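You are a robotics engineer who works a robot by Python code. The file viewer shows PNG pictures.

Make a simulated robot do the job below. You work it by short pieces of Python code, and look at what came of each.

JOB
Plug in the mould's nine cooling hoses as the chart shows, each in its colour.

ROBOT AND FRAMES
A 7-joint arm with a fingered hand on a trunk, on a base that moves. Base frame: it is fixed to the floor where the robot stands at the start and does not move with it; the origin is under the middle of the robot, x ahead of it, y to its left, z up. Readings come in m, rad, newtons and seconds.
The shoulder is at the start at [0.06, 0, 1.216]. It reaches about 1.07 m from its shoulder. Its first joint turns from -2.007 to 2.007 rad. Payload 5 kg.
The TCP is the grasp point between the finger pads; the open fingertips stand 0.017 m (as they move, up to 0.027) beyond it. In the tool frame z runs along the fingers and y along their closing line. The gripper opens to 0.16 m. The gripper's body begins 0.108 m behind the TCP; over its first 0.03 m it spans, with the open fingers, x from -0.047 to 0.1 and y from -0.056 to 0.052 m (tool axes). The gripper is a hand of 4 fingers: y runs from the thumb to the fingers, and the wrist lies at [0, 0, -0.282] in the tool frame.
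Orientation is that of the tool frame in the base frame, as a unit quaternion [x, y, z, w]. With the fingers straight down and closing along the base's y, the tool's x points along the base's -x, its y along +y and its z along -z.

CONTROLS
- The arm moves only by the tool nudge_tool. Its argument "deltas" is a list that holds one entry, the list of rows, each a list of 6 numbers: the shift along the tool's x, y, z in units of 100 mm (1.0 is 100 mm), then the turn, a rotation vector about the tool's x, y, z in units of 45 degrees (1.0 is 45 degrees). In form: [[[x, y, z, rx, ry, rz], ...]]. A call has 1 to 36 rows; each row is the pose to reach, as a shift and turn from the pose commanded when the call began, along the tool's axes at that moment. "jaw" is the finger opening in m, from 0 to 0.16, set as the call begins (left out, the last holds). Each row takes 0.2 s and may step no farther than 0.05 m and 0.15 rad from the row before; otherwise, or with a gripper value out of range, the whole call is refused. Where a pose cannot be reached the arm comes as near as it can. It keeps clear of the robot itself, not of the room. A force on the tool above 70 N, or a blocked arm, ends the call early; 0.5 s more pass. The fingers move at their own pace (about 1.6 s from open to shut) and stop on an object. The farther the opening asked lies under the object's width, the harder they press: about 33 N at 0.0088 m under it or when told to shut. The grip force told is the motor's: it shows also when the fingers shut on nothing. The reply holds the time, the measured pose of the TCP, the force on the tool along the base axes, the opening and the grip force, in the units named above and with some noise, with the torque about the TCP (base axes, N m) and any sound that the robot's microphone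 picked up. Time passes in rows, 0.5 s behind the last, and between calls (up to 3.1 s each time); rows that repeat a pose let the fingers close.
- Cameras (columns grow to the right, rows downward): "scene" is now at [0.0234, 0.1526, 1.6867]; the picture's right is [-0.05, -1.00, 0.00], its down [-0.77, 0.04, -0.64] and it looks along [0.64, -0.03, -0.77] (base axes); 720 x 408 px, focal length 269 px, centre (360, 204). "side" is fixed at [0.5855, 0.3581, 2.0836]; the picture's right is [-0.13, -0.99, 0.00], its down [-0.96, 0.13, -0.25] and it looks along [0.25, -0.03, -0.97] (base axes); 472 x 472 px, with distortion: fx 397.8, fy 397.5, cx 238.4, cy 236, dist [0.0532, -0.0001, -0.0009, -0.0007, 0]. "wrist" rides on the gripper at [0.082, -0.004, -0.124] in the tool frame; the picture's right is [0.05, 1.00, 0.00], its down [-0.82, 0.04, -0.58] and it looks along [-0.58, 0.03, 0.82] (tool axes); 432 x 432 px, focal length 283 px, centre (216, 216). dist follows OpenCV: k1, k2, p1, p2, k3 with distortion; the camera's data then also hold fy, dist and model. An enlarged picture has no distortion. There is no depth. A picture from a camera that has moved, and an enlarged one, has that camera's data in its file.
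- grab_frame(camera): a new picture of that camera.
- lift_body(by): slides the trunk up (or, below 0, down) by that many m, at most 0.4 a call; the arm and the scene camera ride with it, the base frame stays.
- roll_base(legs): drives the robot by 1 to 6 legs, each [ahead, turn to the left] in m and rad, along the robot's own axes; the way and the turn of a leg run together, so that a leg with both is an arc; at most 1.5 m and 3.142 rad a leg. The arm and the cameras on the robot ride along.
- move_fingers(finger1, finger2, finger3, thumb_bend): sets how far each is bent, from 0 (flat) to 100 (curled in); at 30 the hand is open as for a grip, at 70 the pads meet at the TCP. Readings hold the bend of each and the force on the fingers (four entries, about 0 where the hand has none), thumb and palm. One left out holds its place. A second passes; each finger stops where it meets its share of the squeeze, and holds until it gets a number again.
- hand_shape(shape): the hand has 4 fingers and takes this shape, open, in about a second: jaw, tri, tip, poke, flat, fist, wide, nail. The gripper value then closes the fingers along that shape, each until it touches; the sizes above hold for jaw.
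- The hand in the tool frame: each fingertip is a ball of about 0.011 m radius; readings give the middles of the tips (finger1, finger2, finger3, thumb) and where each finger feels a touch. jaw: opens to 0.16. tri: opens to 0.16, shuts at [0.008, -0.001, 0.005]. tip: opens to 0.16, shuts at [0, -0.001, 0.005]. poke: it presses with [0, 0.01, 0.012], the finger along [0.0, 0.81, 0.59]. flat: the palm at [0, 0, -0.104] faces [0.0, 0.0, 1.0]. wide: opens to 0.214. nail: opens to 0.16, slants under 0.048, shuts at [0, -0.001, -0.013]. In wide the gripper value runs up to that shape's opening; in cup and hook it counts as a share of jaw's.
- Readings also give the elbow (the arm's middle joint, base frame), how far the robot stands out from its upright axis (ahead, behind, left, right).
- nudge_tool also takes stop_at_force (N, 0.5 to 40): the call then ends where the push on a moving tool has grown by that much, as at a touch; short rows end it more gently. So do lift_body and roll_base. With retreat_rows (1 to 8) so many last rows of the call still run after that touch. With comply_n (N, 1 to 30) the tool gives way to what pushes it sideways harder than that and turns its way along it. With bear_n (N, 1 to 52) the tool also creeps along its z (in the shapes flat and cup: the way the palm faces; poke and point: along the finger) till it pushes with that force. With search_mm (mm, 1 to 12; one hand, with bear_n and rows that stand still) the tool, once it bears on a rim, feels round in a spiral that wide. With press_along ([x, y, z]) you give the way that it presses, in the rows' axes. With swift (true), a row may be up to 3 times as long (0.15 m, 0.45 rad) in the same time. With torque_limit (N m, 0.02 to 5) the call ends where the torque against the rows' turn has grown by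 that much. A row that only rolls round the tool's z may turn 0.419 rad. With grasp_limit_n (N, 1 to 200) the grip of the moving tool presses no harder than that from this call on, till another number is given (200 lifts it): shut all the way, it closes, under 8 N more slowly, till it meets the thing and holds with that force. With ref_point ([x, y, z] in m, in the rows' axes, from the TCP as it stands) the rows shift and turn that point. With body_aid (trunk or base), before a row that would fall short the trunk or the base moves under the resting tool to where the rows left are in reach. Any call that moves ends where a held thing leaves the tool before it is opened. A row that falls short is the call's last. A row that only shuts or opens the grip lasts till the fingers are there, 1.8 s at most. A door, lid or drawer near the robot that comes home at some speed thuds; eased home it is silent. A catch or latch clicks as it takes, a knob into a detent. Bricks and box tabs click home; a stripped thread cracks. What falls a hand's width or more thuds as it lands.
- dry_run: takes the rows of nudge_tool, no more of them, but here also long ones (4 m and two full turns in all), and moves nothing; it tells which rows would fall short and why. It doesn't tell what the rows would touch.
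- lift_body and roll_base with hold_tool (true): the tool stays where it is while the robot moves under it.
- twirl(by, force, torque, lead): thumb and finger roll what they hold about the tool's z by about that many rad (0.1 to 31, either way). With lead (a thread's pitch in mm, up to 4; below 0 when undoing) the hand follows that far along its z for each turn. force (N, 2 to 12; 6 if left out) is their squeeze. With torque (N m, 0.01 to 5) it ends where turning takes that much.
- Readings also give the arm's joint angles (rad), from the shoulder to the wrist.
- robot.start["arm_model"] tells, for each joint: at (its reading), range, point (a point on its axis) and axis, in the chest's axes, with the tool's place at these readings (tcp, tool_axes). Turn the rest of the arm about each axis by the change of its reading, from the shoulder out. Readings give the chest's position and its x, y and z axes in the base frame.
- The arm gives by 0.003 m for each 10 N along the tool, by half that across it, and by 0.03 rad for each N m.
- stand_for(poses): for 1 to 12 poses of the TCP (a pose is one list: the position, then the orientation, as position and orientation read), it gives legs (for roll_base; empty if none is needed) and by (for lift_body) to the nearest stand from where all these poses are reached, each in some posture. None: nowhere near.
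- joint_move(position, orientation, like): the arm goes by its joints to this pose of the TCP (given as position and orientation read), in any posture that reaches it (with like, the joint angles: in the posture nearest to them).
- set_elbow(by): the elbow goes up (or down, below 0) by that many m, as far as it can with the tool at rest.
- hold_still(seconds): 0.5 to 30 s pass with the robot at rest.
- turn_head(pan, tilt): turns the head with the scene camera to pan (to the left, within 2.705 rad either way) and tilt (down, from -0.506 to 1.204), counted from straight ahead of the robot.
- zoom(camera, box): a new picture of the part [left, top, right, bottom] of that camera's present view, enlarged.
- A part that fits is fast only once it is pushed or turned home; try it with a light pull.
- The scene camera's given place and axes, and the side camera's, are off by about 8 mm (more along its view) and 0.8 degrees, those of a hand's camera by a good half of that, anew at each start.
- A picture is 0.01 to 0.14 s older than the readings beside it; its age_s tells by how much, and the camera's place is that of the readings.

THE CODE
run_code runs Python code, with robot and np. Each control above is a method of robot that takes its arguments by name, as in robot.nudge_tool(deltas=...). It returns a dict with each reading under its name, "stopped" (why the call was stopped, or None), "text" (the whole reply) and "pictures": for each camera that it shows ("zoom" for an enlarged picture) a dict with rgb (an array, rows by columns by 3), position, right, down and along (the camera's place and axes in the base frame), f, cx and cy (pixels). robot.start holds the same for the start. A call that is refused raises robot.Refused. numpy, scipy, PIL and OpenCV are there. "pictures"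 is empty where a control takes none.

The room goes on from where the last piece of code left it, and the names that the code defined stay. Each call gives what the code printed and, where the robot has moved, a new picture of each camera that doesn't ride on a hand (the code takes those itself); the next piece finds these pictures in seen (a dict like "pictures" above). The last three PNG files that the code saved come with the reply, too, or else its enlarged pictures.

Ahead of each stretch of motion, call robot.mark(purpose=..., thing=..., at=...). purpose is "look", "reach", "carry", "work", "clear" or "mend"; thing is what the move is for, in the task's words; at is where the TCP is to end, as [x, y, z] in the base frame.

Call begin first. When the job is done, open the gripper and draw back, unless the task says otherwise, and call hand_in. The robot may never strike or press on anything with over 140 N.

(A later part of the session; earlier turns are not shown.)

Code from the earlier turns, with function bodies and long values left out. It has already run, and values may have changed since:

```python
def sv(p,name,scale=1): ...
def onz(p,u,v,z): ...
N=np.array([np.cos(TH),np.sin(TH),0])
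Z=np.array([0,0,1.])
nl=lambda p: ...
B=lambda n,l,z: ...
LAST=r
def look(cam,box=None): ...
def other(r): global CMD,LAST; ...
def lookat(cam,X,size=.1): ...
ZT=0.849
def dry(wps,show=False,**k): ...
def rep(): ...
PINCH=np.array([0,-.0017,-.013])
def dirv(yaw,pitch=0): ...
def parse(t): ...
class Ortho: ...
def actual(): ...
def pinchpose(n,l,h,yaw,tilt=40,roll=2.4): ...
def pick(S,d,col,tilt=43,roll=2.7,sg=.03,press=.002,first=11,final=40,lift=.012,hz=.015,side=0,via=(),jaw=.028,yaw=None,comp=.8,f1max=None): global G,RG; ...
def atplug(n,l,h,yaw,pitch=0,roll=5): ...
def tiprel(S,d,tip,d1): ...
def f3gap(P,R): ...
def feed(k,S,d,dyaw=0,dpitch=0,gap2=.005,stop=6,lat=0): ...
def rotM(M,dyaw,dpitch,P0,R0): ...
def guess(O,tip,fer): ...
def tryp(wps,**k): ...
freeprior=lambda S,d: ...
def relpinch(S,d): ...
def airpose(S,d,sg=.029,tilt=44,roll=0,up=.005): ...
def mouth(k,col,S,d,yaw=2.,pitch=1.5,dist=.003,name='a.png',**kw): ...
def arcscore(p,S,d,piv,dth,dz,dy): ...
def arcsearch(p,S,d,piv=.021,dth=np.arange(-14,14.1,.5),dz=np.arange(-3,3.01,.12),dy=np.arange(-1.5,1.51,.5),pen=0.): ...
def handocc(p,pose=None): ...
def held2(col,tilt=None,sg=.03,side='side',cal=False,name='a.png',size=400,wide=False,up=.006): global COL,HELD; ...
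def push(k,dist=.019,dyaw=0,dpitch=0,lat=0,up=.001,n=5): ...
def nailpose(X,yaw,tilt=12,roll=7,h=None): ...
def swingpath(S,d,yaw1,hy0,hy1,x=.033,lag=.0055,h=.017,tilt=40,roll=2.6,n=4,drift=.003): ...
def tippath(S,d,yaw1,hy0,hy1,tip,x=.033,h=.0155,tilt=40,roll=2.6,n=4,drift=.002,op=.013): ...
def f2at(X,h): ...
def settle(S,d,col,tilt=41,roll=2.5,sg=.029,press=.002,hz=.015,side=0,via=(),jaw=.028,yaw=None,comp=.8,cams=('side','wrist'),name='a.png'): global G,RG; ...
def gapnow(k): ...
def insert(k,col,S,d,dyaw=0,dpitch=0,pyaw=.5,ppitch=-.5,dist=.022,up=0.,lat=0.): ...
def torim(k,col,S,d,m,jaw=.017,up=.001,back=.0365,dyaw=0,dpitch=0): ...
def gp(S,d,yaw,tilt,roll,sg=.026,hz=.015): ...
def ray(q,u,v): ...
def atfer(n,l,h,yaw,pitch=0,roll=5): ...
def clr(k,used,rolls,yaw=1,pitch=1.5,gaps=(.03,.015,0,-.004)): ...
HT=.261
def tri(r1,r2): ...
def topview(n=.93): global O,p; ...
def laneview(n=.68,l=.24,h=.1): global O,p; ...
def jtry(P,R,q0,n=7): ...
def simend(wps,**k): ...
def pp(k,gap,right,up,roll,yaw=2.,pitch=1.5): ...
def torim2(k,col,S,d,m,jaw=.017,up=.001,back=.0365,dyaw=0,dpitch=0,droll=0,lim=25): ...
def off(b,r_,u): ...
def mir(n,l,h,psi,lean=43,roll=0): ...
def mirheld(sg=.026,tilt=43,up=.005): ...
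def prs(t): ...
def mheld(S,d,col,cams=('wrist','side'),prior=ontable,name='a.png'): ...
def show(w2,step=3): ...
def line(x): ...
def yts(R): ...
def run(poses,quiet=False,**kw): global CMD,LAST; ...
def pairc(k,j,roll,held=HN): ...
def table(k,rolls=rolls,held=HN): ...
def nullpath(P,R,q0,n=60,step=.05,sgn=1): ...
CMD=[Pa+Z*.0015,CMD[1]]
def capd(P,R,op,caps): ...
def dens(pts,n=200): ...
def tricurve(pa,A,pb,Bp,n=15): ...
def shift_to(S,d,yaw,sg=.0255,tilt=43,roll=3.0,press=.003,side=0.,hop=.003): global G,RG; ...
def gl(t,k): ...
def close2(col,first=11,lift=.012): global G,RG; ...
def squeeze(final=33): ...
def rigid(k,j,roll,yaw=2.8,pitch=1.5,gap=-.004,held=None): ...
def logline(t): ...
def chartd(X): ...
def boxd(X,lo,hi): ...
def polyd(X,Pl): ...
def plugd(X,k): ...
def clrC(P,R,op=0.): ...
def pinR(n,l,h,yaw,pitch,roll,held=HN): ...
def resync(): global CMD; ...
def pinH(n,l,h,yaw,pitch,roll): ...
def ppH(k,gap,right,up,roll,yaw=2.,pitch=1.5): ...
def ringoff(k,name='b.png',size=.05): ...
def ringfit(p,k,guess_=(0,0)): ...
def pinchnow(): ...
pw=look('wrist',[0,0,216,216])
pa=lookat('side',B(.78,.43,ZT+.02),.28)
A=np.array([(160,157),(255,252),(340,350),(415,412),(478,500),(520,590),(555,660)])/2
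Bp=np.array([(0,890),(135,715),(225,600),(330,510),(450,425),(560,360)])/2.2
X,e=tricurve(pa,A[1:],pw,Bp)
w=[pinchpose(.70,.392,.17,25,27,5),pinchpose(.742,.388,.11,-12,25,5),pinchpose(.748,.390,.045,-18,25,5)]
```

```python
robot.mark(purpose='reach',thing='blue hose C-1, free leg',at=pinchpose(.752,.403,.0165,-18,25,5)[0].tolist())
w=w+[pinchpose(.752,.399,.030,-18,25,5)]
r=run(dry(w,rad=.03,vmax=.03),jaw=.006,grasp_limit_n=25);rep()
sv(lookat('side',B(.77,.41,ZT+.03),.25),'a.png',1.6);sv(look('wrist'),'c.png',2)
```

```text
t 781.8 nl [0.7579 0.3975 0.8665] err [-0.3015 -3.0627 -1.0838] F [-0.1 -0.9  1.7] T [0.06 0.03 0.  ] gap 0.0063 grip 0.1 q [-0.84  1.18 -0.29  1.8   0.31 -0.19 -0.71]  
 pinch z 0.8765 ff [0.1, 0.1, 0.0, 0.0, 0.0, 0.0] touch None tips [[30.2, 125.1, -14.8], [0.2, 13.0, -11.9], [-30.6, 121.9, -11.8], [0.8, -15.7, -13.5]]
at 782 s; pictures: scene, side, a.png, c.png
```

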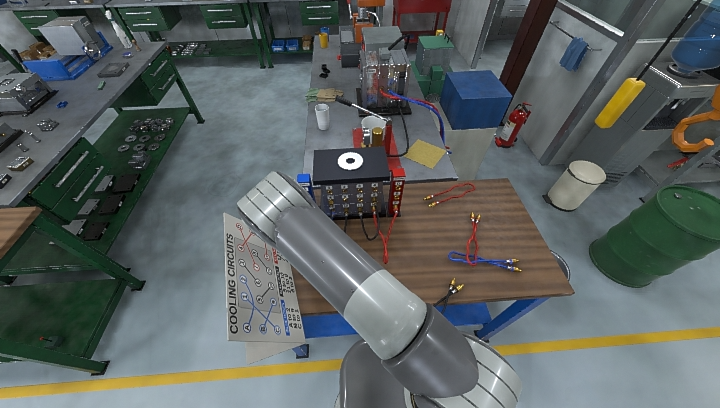

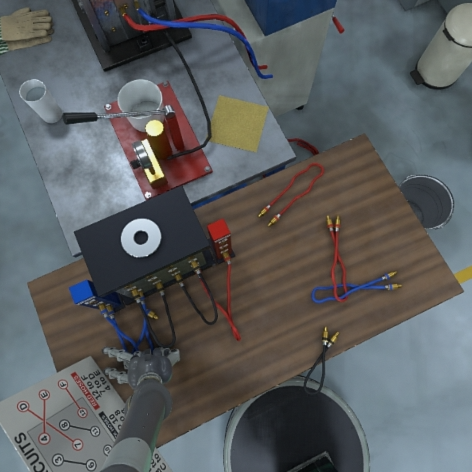

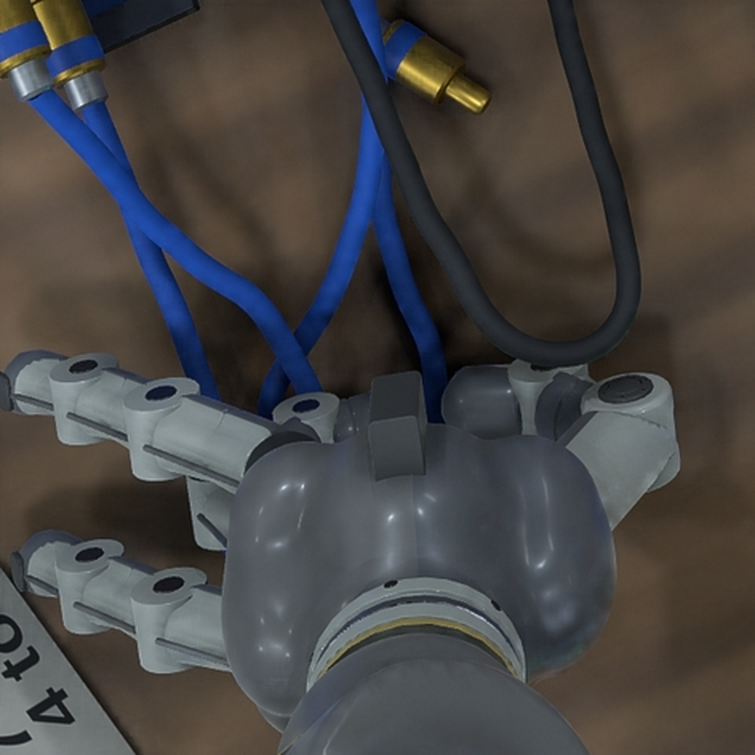

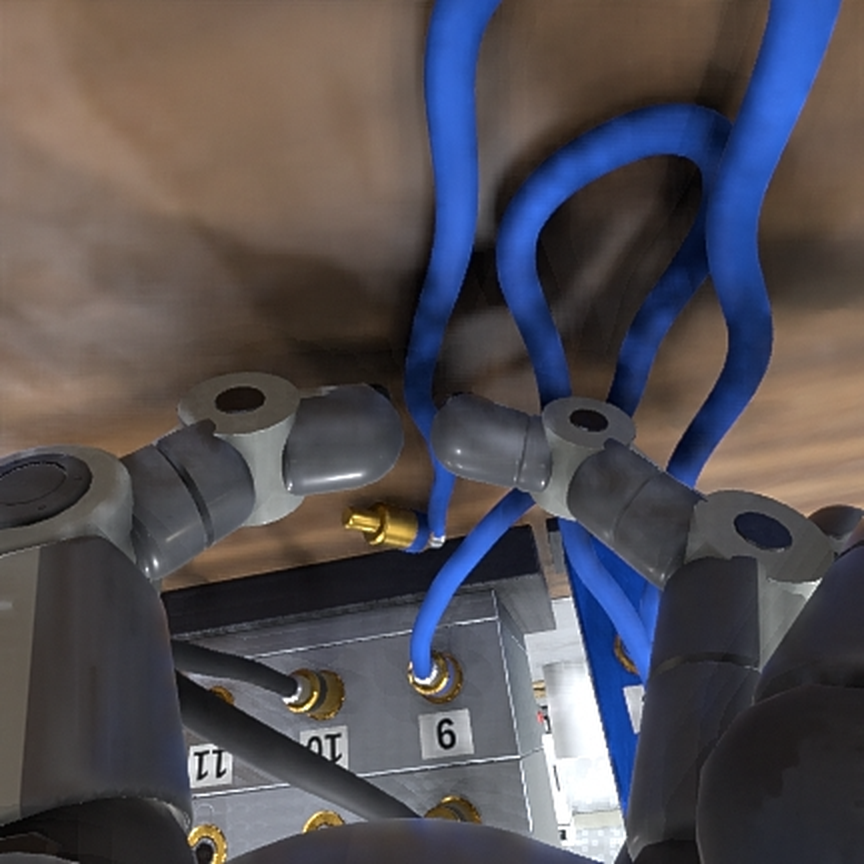

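```python
R0=CMD[1];P0=CMD[0]+np.cross(Z,dirv(-18,0))*.0015
r=run([(P0,R0),(P0-Z*.005,R0),(P0-Z*.010,R0),(P0-Z*.0135,R0),(P0-Z*.0145,R0)],jaw=.014);rep()
sv(look('wrist'),'b.png',2)
```

```text
t 783.3 nl [0.7593 0.4006 0.8547] err [ 0.6352 -1.4744  1.6162] F [1.5 0.4 6. ] T [ 0.16  0.   -0.09] gap 0.0165 grip 0.0 q [-0.84  1.21 -0.28  1.78  0.32 -0.2  -0.7 ]  
 pinch z 0.8659 ff [0.0, 0.0, 0.0, 0.0, 0.8, 0.0] touch [None, None, None, [0.0082, -0.0211, -0.0023]] tips [[30.2, 125.1, -14.8], [-0.1, 18.3, -11.0], [-30.6, 121.9, -11.8], [-0.6, -19.6, -13.6]]
at 783 s; pictures: scene, side, b.png
```

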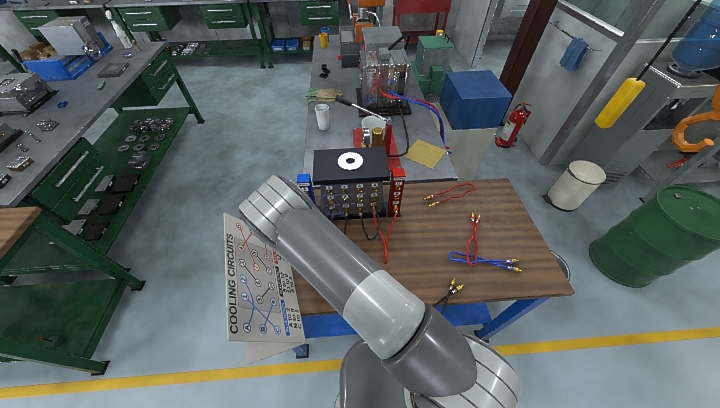

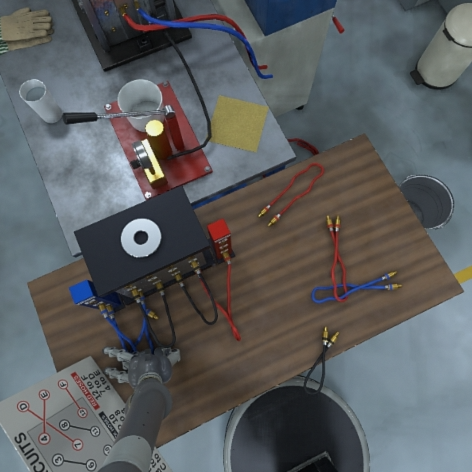

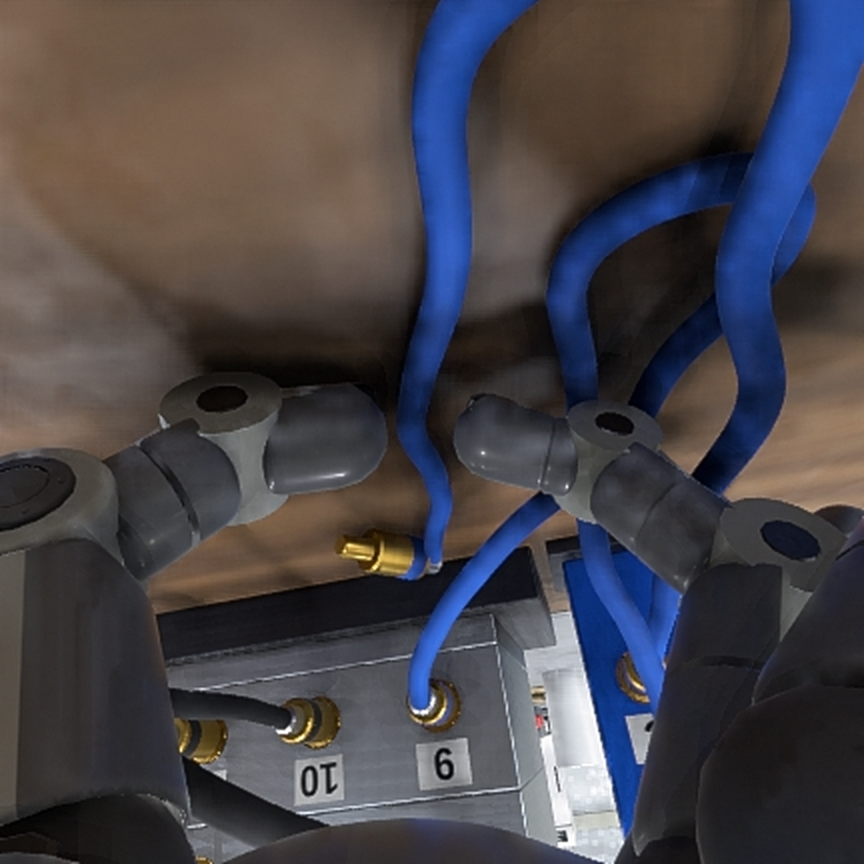

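```python
r=run([(CMD[0]-Z*.001,CMD[1])]*3,jaw=0.0,grasp_limit_n=11);rep()
robot.mark(purpose='carry',thing='blue hose C-1, free end (onto the mould top)',at=B(.99,.37,ZT+.3).tolist())
P0,R0=CMD[0].copy(),CMD[1].copy()
r=run([(P0+Z*.003,R0),(P0+Z*.009-N*.002,R0),(P0+Z*.017-N*.006,R0),(P0+Z*.024-N*.012,R0)]);rep()
sv(look('wrist'),'b.png',2);sv(lookat('side',B(.77,.41,ZT+.03),.25),'a.png',1.6)
```

```text
t 785.4 nl [0.7599 0.3999 0.8537] err [ 1.1464 -2.1663  1.6162] F [2.  1.3 4.8] T [ 0.18 -0.02 -0.12] gap 0.0002 grip 11.2 q [-0.84  1.21 -0.28  1.77  0.32 -0.2  -0.7 ]  
 pinch z 0.8631 ff [0.1, 0.0, 0.0, 0.0, 0.0, 0.0] touch None tips [[29.8, 113.4, -5.0], [-0.7, 14.9, -10.5], [-29.8, 112.4, -3.8], [0.3, -7.9, -13.7]]
t 786.7 nl [0.7468 0.4004 0.875 ] err [ 0.0815 -1.6013 -1.0838] F [-0.3 -0.4  1.2] T [-0.02  0.03  0.01] gap 0.0 grip 11.3 q [-0.86  1.15 -0.3   1.84  0.32 -0.2  -0.7 ]  
 pinch z 0.8859 ff [0.1, 0.1, 0.1, 0.0, 0.0, 0.0] touch None tips [[30.8, 95.0, 3.9], [-0.7, 14.9, -10.5], [-30.0, 104.3, 1.5], [0.3, -7.9, -13.7]]
at 787 s; pictures: scene, side, b.png, a.png
```

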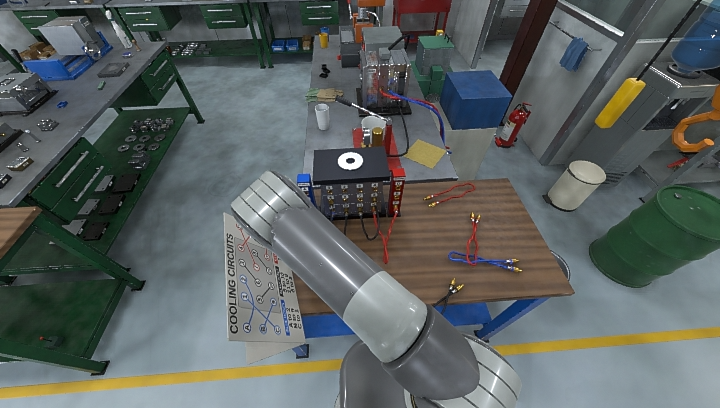

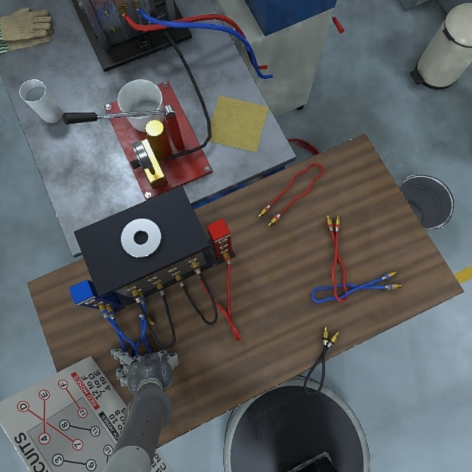

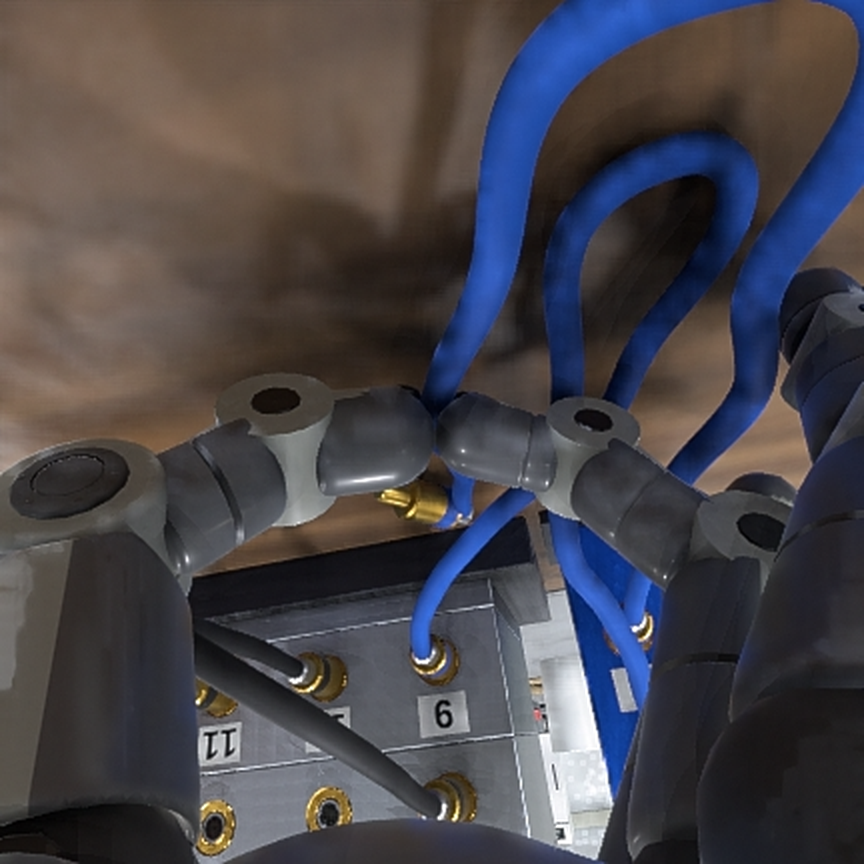

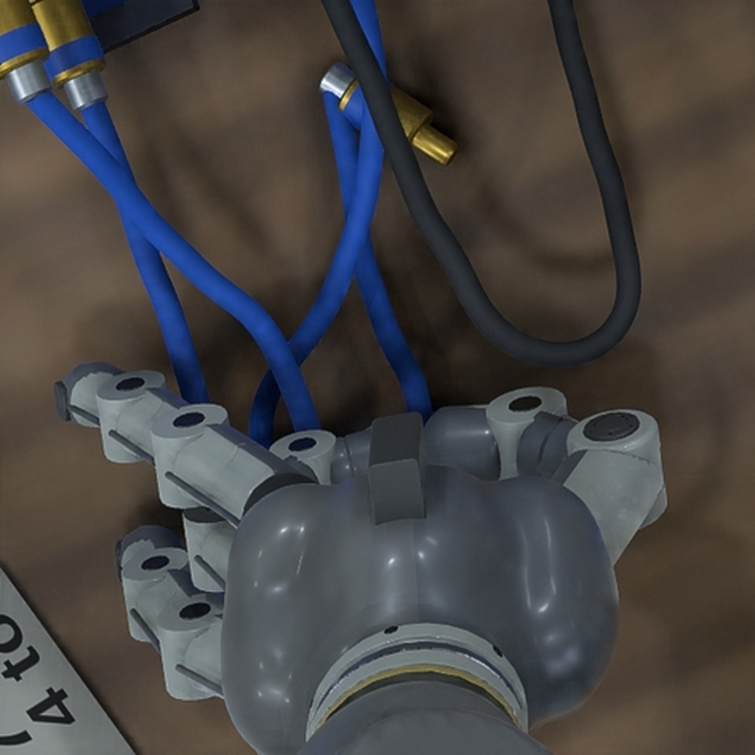

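```python
r=other(robot.move_fingers(finger1=0,finger3=0));rep()
w=[pinchpose(.705,.398,.055,-15,28,5),pinchpose(.665,.39,.10,-10,34,4),pinchpose(.655,.39,.17,-5,38,3)]
for w_ in w: print(clrC(*w_)['chart'])
r=run(dry(w,rad=.03,vmax=.022,show=True));rep()
sv(look('wrist'),'b.png',2);sv(lookat('side',B(.74,.41,ZT+.05),.35),'a.png',1.6)
```

```text
pinch z 0.8858 ff [0.0, 0.0, 0.0, 0.0, 0.0, 0.1] touch None tips [[29.3, 115.6, -7.9], [-0.7, 14.9, -10.5], [-30.0, 104.3, 1.5], [0.3, -7.9, -13.7]]
(17, 'f1')
(32, 'f1')
(62, 'f1')
9 rows
[[-0.9   1.13 -0.3   1.89  0.34 -0.24 -0.69  0.  ]
 [-1.06  1.05 -0.36  2.11  0.44 -0.43 -0.66  0.  ]
 [-1.19  0.93 -0.44  2.26  0.48 -0.51 -0.69  0.  ]]
t 790.6 nl [0.6641 0.3893 1.007 ] err [ 0.9554 -2.9383 -1.9919] F [ 1.2  0.8 -1.1] T [-0.02 -0.03 -0.07] gap 0.1219 grip 0.1 q [-1.23  0.87 -0.48  2.32  0.5  -0.52 -0.74]  
 pinch z 1.0156 ff [0.1, 0.1, 0.1, 0.0, 0.0, 0.0] touch None tips [[30.0, 124.8, -15.5], [0.0, 14.3, -9.5], [-30.0, 104.3, 1.5], [0.3, -7.9, -13.7]]
at 792 s; pictures: scene, side, b.png, a.png
```

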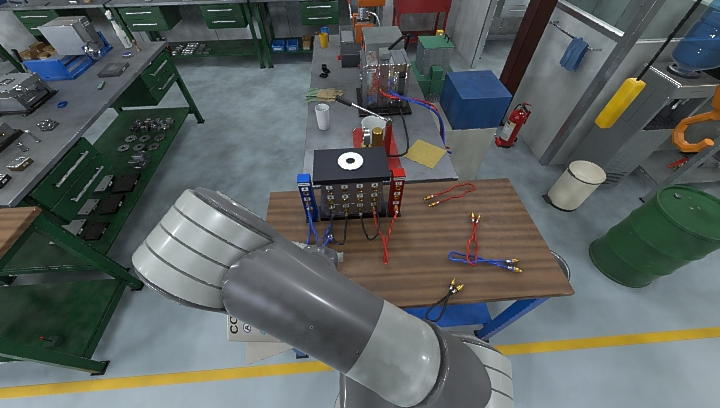

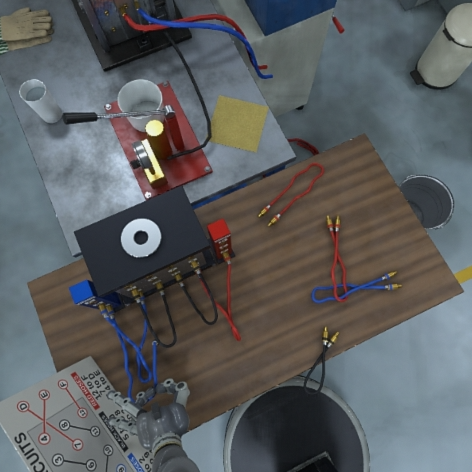

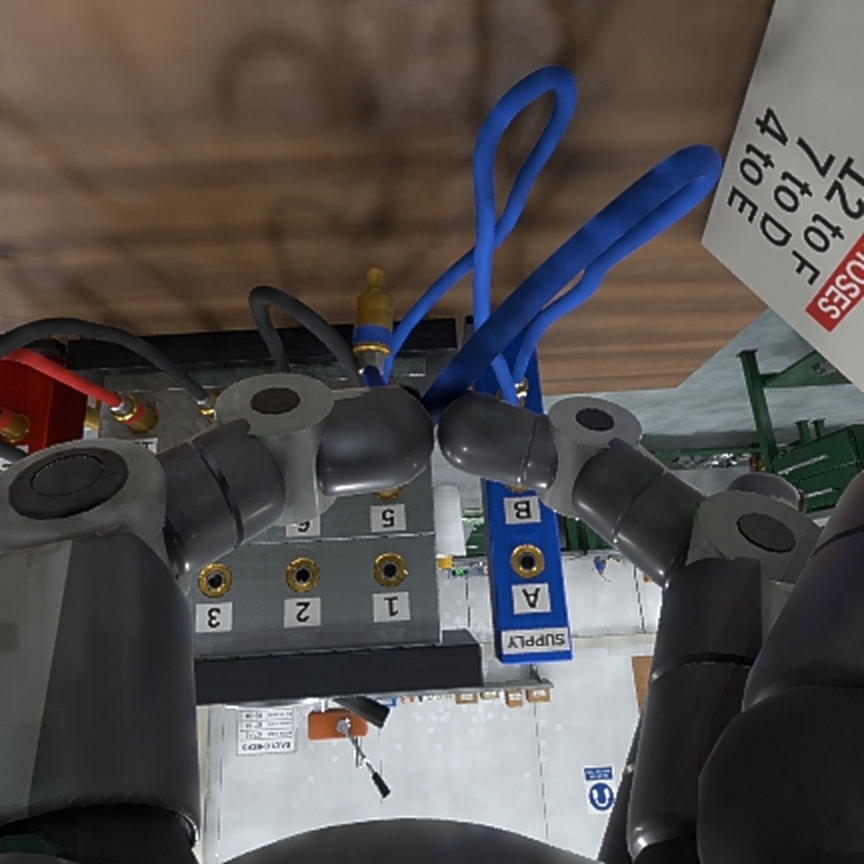

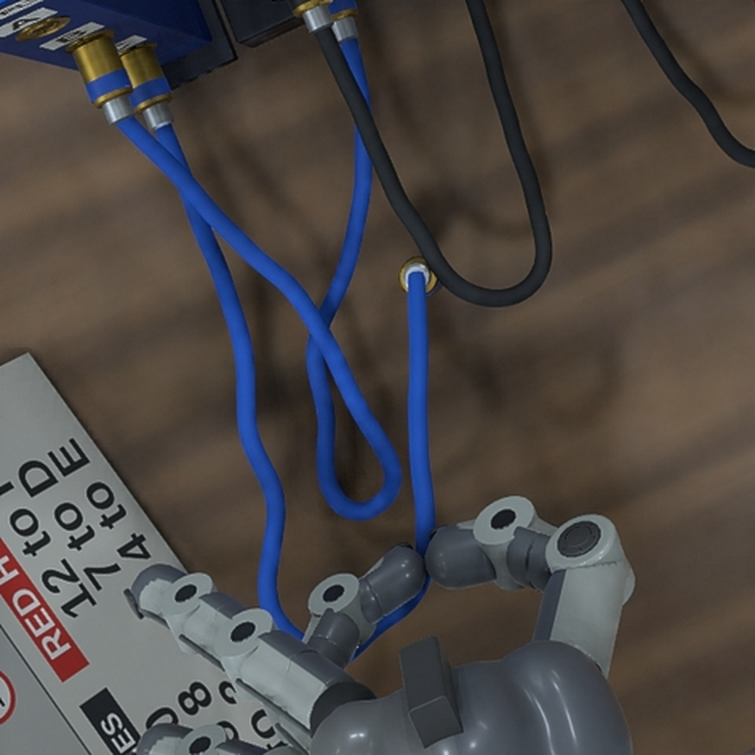

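```python
pa=lookat('side',B(.74,.41,ZT+.05),.35);pw=look('wrist')
X,e=tri(ray(pa,417/1.6,275/1.6),ray(pw,373/2,358/2));print(nl(X)-[0,0,ZT],e)
print(nl(np.array(LAST['elbow'])))
Cf=B(.886,.454,ZT+.065)
w=[pinchpose(.69,.395,.27,0,45,3),pinchpose(.745,.395,.355,0,50,3),pinchpose(.81,.39,.385,0,52,3)]
for w_ in w: print(np.linalg.norm(w_[0]+w_[1]@PINCH-Cf))
show(w,2)
for q,el,e in nullpath(CMD[0],CMD[1],LAST['joint angles'],n=60,sgn=1)[::6]: print(q.round(2),nl(el).round(3),round(e,4))
```

```text
[0.7706 0.3677 0.0951] 0.001207508353979451
[0.3541 0.4277 1.5951]
0.28969294088741615
0.32781397163635356
0.3350701419106155
[0.667 0.393 1.021] [-1.25  0.83 -0.5   2.33  0.49 -0.52 -0.76  0.  ]
[0.69  0.396 1.083] [-1.31  0.71 -0.6   2.36  0.47 -0.5  -0.85  0.  ]
[0.729 0.398 1.156] [-1.37  0.6  -0.75  2.34  0.44 -0.41 -0.98  0.  ]
[0.785 0.396 1.21 ] [-1.34  0.56 -0.83  2.24  0.38 -0.32 -1.07  0.  ]
[0.82  0.393 1.226] [-1.26  0.56 -0.8   2.16  0.33 -0.29 -1.08  0.  ]
[0.82  0.393 1.226] [-1.26  0.56 -0.8   2.16  0.33 -0.29 -1.08  0.  ]
9 every row is in reach
[-1.23  0.86 -0.48  2.32  0.5  -0.52 -0.74] [0.352 0.428 1.597] 0.0001
[-1.11  0.82 -0.36  2.32  0.64 -0.57 -0.93] [0.378 0.405 1.608] 0.0001
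[-0.97  0.79 -0.21  2.32  0.77 -0.63 -1.09] [0.407 0.379 1.616] 0.0001
[-0.81  0.77 -0.05  2.32  0.88 -0.71 -1.24] [0.436 0.349 1.62 ] 0.0001
[-0.64  0.78  0.12  2.32  0.97 -0.8  -1.36] [0.466 0.317 1.619] 0.0002
[-0.46  0.8   0.3   2.32  1.04 -0.91 -1.46] [0.495 0.281 1.612] 0.0002
[-0.29  0.85  0.47  2.32  1.1  -1.03 -1.55] [0.524 0.241 1.598] 0.0
[-0.12  0.94  0.64  2.32  1.15 -1.16 -1.64] [0.552 0.197 1.574] 0.0
[ 0.03  1.05  0.8   2.32  1.19 -1.31 -1.72] [0.576 0.151 1.54 ] 0.0
[ 0.16  1.19  0.93  2.32  1.22 -1.47 -1.79] [0.594 0.105 1.493] 0.0
at 792 s; pictures: scene, side, 3154_zoom.png
```

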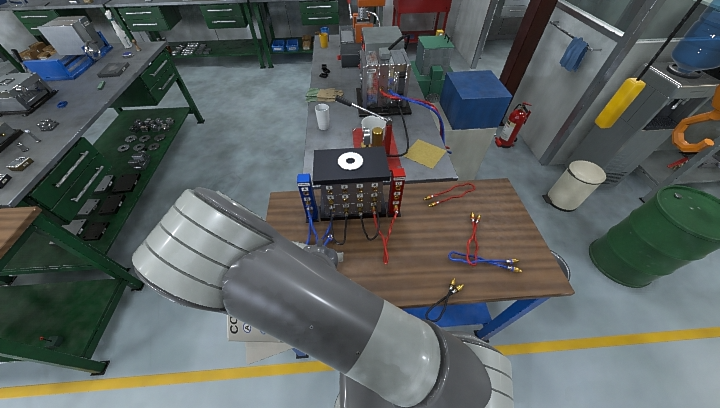

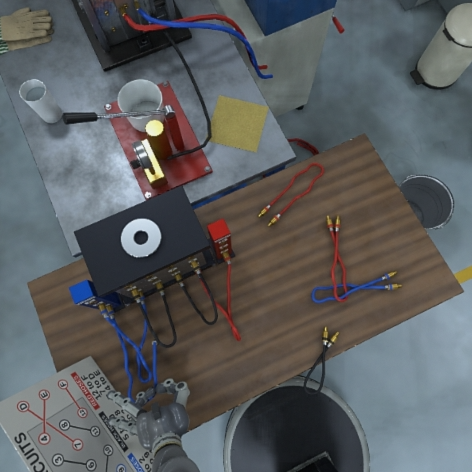

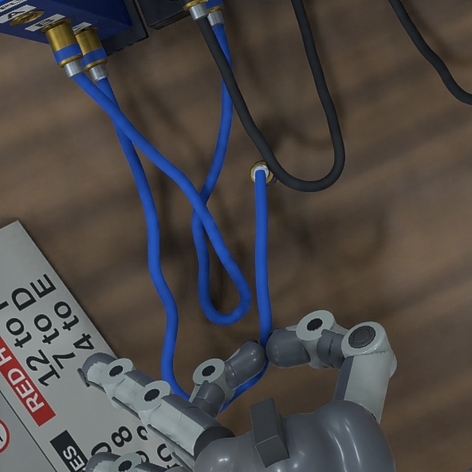

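```python
w=[pinchpose(.675,.398,.24,0,45,3),pinchpose(.705,.398,.315,0,54,3),pinchpose(.745,.396,.36,0,60,3)]
r=run(dry(w,rad=.03,vmax=.022,show=True));rep()
pa=lookat('side',B(.84,.39,ZT+.3),.3);pw=look('wrist');sv(pw,'b.png',2);sv(pa,'a.png',1.6);sv(lookat('scene',B(.84,.39,ZT+.25),.45),'c.png')
```

```text
11 rows
[[-1.25  0.84 -0.5   2.33  0.5  -0.53 -0.76  0.  ]
 [-1.34  0.74 -0.61  2.38  0.52 -0.56 -0.84  0.  ]
 [-1.45  0.68 -0.75  2.4   0.59 -0.58 -0.92  0.  ]
 [-1.49  0.66 -0.85  2.36  0.63 -0.6  -0.98  0.  ]]
t 795.1 nl [0.7557 0.3972 1.2008] err [-0.4231 -1.5725 -1.8965] F [ 1.1  0.5 -3.1] T [-0.03 -0.05 -0.04] gap 0.1215 grip 0.2 q [-1.49  0.66 -0.86  2.35  0.62 -0.61 -0.98]  
 pinch z 1.2074 ff [0.0, 0.0, 0.0, 0.1, 0.0, 0.1] touch None tips [[30.0, 124.8, -15.5], [0.0, 14.3, -9.5], [-30.0, 104.3, 1.5], [0.3, -7.9, -13.7]]
at 797 s; pictures: scene, side, b.png, a.png, c.png
```

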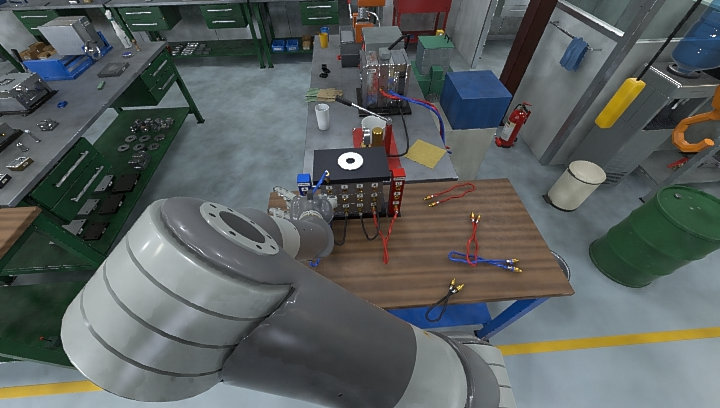

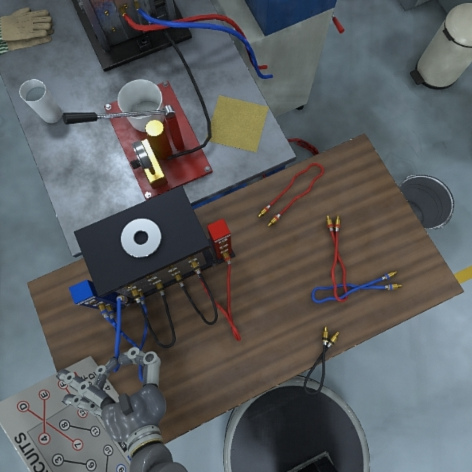

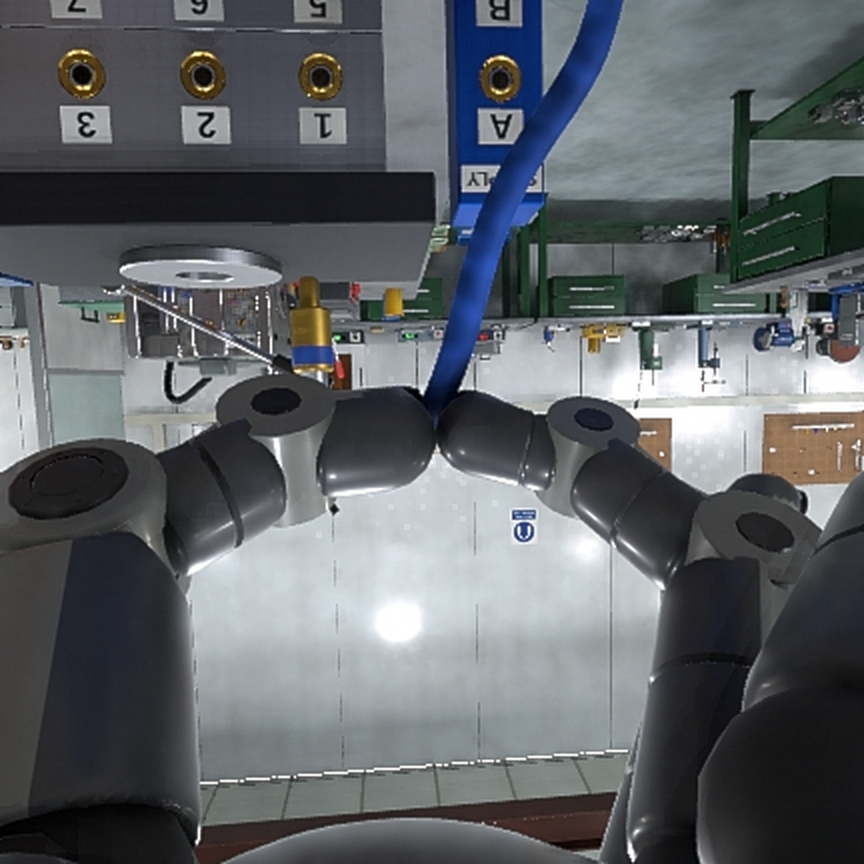

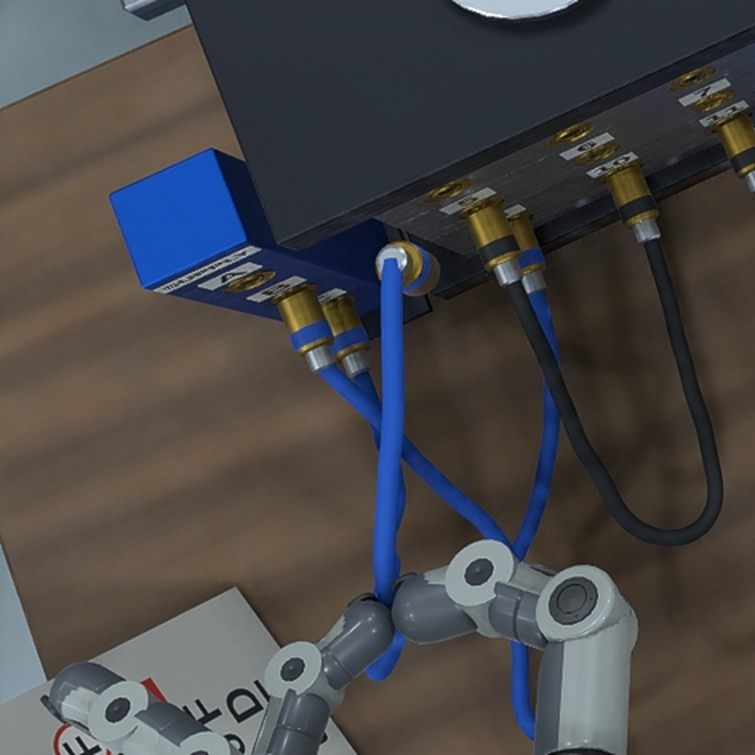

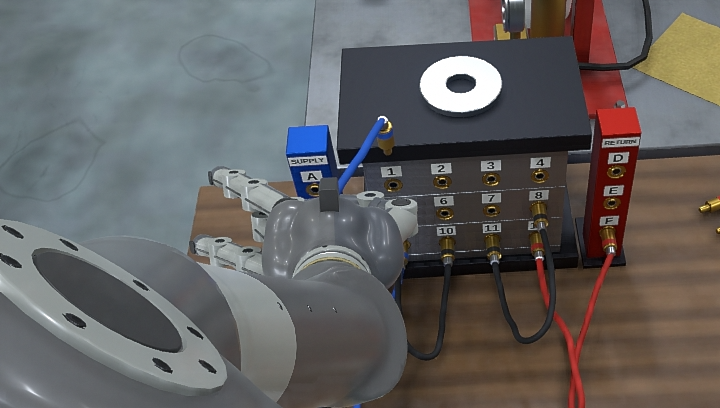

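```python
pb=lookat('scene',B(.84,.39,ZT+.25),.45)
X,e=tri(ray(pa,393/1.6,262/1.6),ray(pb,383,121));print('ferrule',nl(X)-[0,0,ZT],e)
X,e=tri(ray(pw,309/2,278/2),ray(pb,388,153));print('tip',nl(X)-[0,0,ZT],e)
print(nl(np.array(LAST['elbow'])))
w=[pinchpose(.80,.402,.372,0,60,3),pinchpose(.86,.408,.375,0,58,3),pinchpose(.885,.41,.36,0,55,3)]
for w_ in w: print(np.linalg.norm(w_[0]+w_[1]@PINCH-Cf))
show(w,2)
```

```text
ferrule [0.8684 0.3555 0.3467] 0.0016663281418319252
tip [0.8678 0.3554 0.2995] 0.002454741608574577
[0.28   0.395  1.6578]
0.3230309582687085
0.31447098435308785
0.29826498285920205
[0.768 0.4   1.205] [-1.47  0.66 -0.86  2.32  0.6  -0.59 -0.99  0.  ]
[0.827 0.406 1.215] [-1.33  0.69 -0.83  2.17  0.48 -0.49 -1.    0.  ]
[0.885 0.412 1.208] [-1.14  0.72 -0.73  1.98  0.34 -0.34 -1.01  0.  ]
[0.896 0.413 1.202] [-1.09  0.74 -0.69  1.94  0.3  -0.31 -1.01  0.  ]
6 every row is in reach
at 797 s; pictures: scene, side, 3168_zoom.png
```

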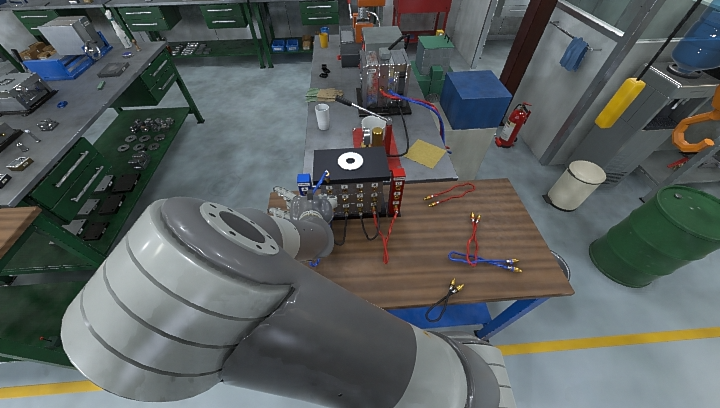

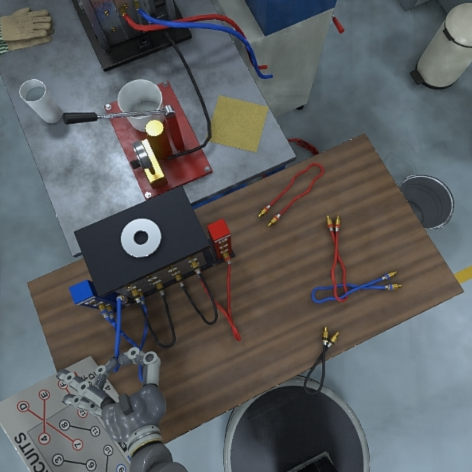

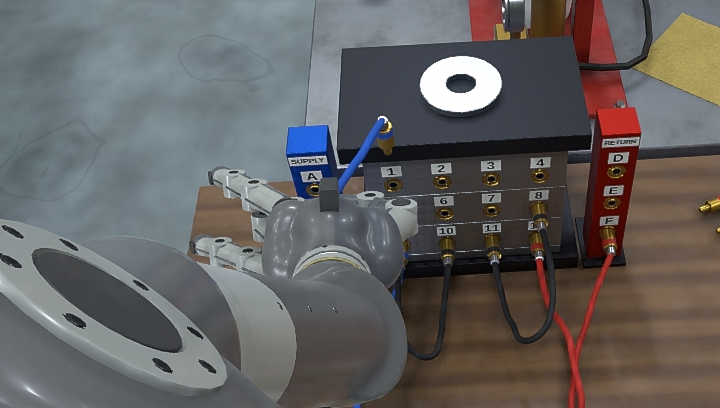

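```python
w=[pinchpose(.80,.398,.374,0,61,3),pinchpose(.855,.399,.382,0,62,3),pinchpose(.888,.40,.380,0,62,3)]
r=run(dry(w,rad=.03,vmax=.018));rep()
pa=lookat('side',B(.96,.37,ZT+.3),.25);pw=look('wrist');pb=lookat('scene',B(.96,.37,ZT+.28),.3);sv(pw,'b.png',2);sv(pa,'a.png',1.6);sv(pb,'c.png')
```

```text
t 799.0 nl [0.8972 0.4017 1.2217] err [-2.2227 -1.0314 -1.3892] F [-1.1  1.  -3.4] T [ 0.04  0.01 -0.03] gap 0.1217 grip 0.0 q [-1.17  0.77 -0.78  2.    0.4  -0.48 -0.96]  
 pinch z 1.2268 ff [0.1, 0.0, 0.0, 0.1, 0.0, 0.1] touch None tips [[30.0, 124.8, -15.5], [0.7, 15.3, -10.8], [-30.0, 104.3, 1.5], [0.3, -7.9, -13.7]]
at 800 s; pictures: scene, side, b.png, a.png, c.png
```

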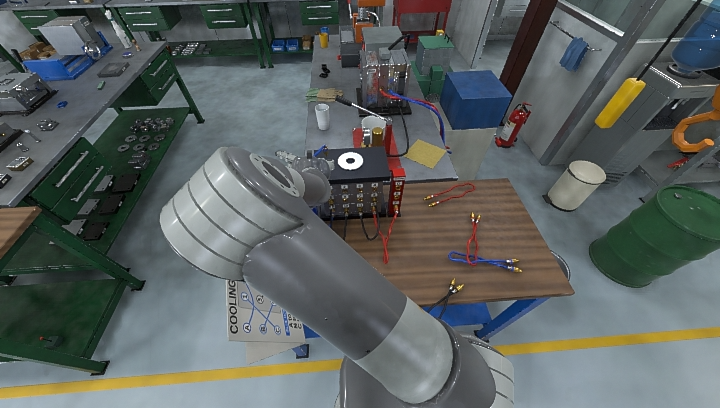

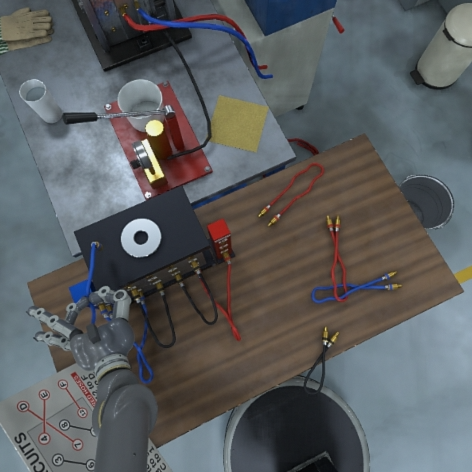

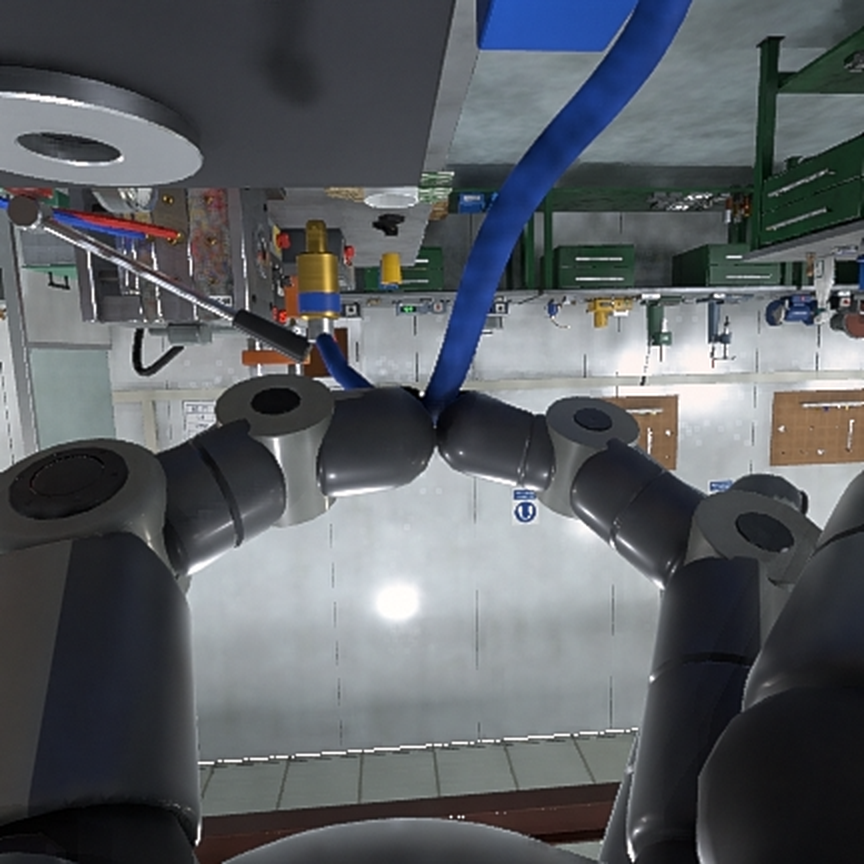

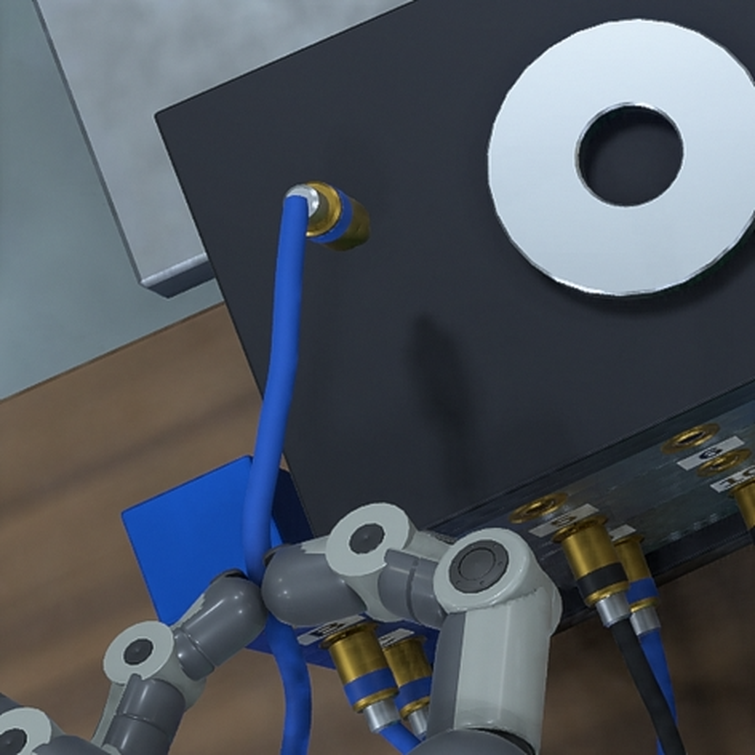

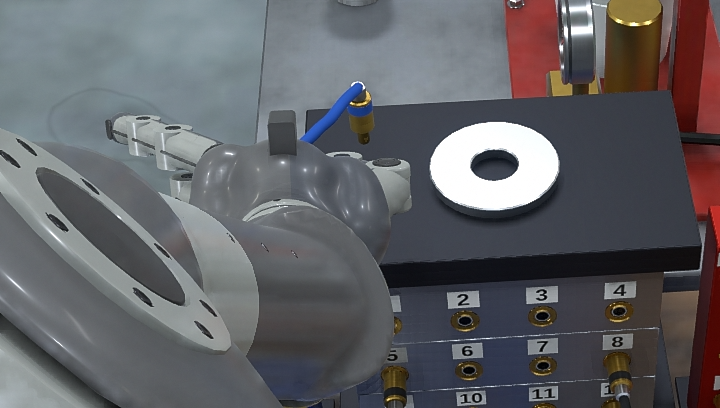

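```python
w=[pinchpose(.900,.401,.362,0,60,3),pinchpose(.888,.404,.332,-2,56,3),pinchpose(.860,.409,.302,-6,51,3),pinchpose(.836,.413,.283,-10,47,3)]
r=run(dry(w,rad=.012,vmax=.014));rep()
pa=lookat('side',B(.92,.39,ZT+.26),.3);pw=look('wrist');pb=lookat('scene',B(.92,.39,ZT+.22),.4);sv(pw,'b.png',2);sv(pa,'a.png',1.6);O=Ortho(.94,.37,.24,h=HT+.009);O.show('c.png')
```

```text
t 805.0 nl [0.8466 0.4118 1.1227] err [ 0.821  -2.3794 -0.6555] F [-0.5  0.4 -0.7] T [-0.    0.03 -0.03] gap 0.1218 grip 0.1 q [-1.24  0.89 -0.77  1.95  0.45 -0.14 -0.93]  
 pinch z 1.1326 ff [0.1, 0.0, 0.0, 0.0, 0.1, 0.1] touch None tips [[30.0, 124.8, -15.5], [-0.2, 13.8, -11.1], [-30.0, 104.3, 1.5], [0.3, -7.9, -13.7]]
at 805 s; pictures: scene, side, b.png, a.png, c.png
```

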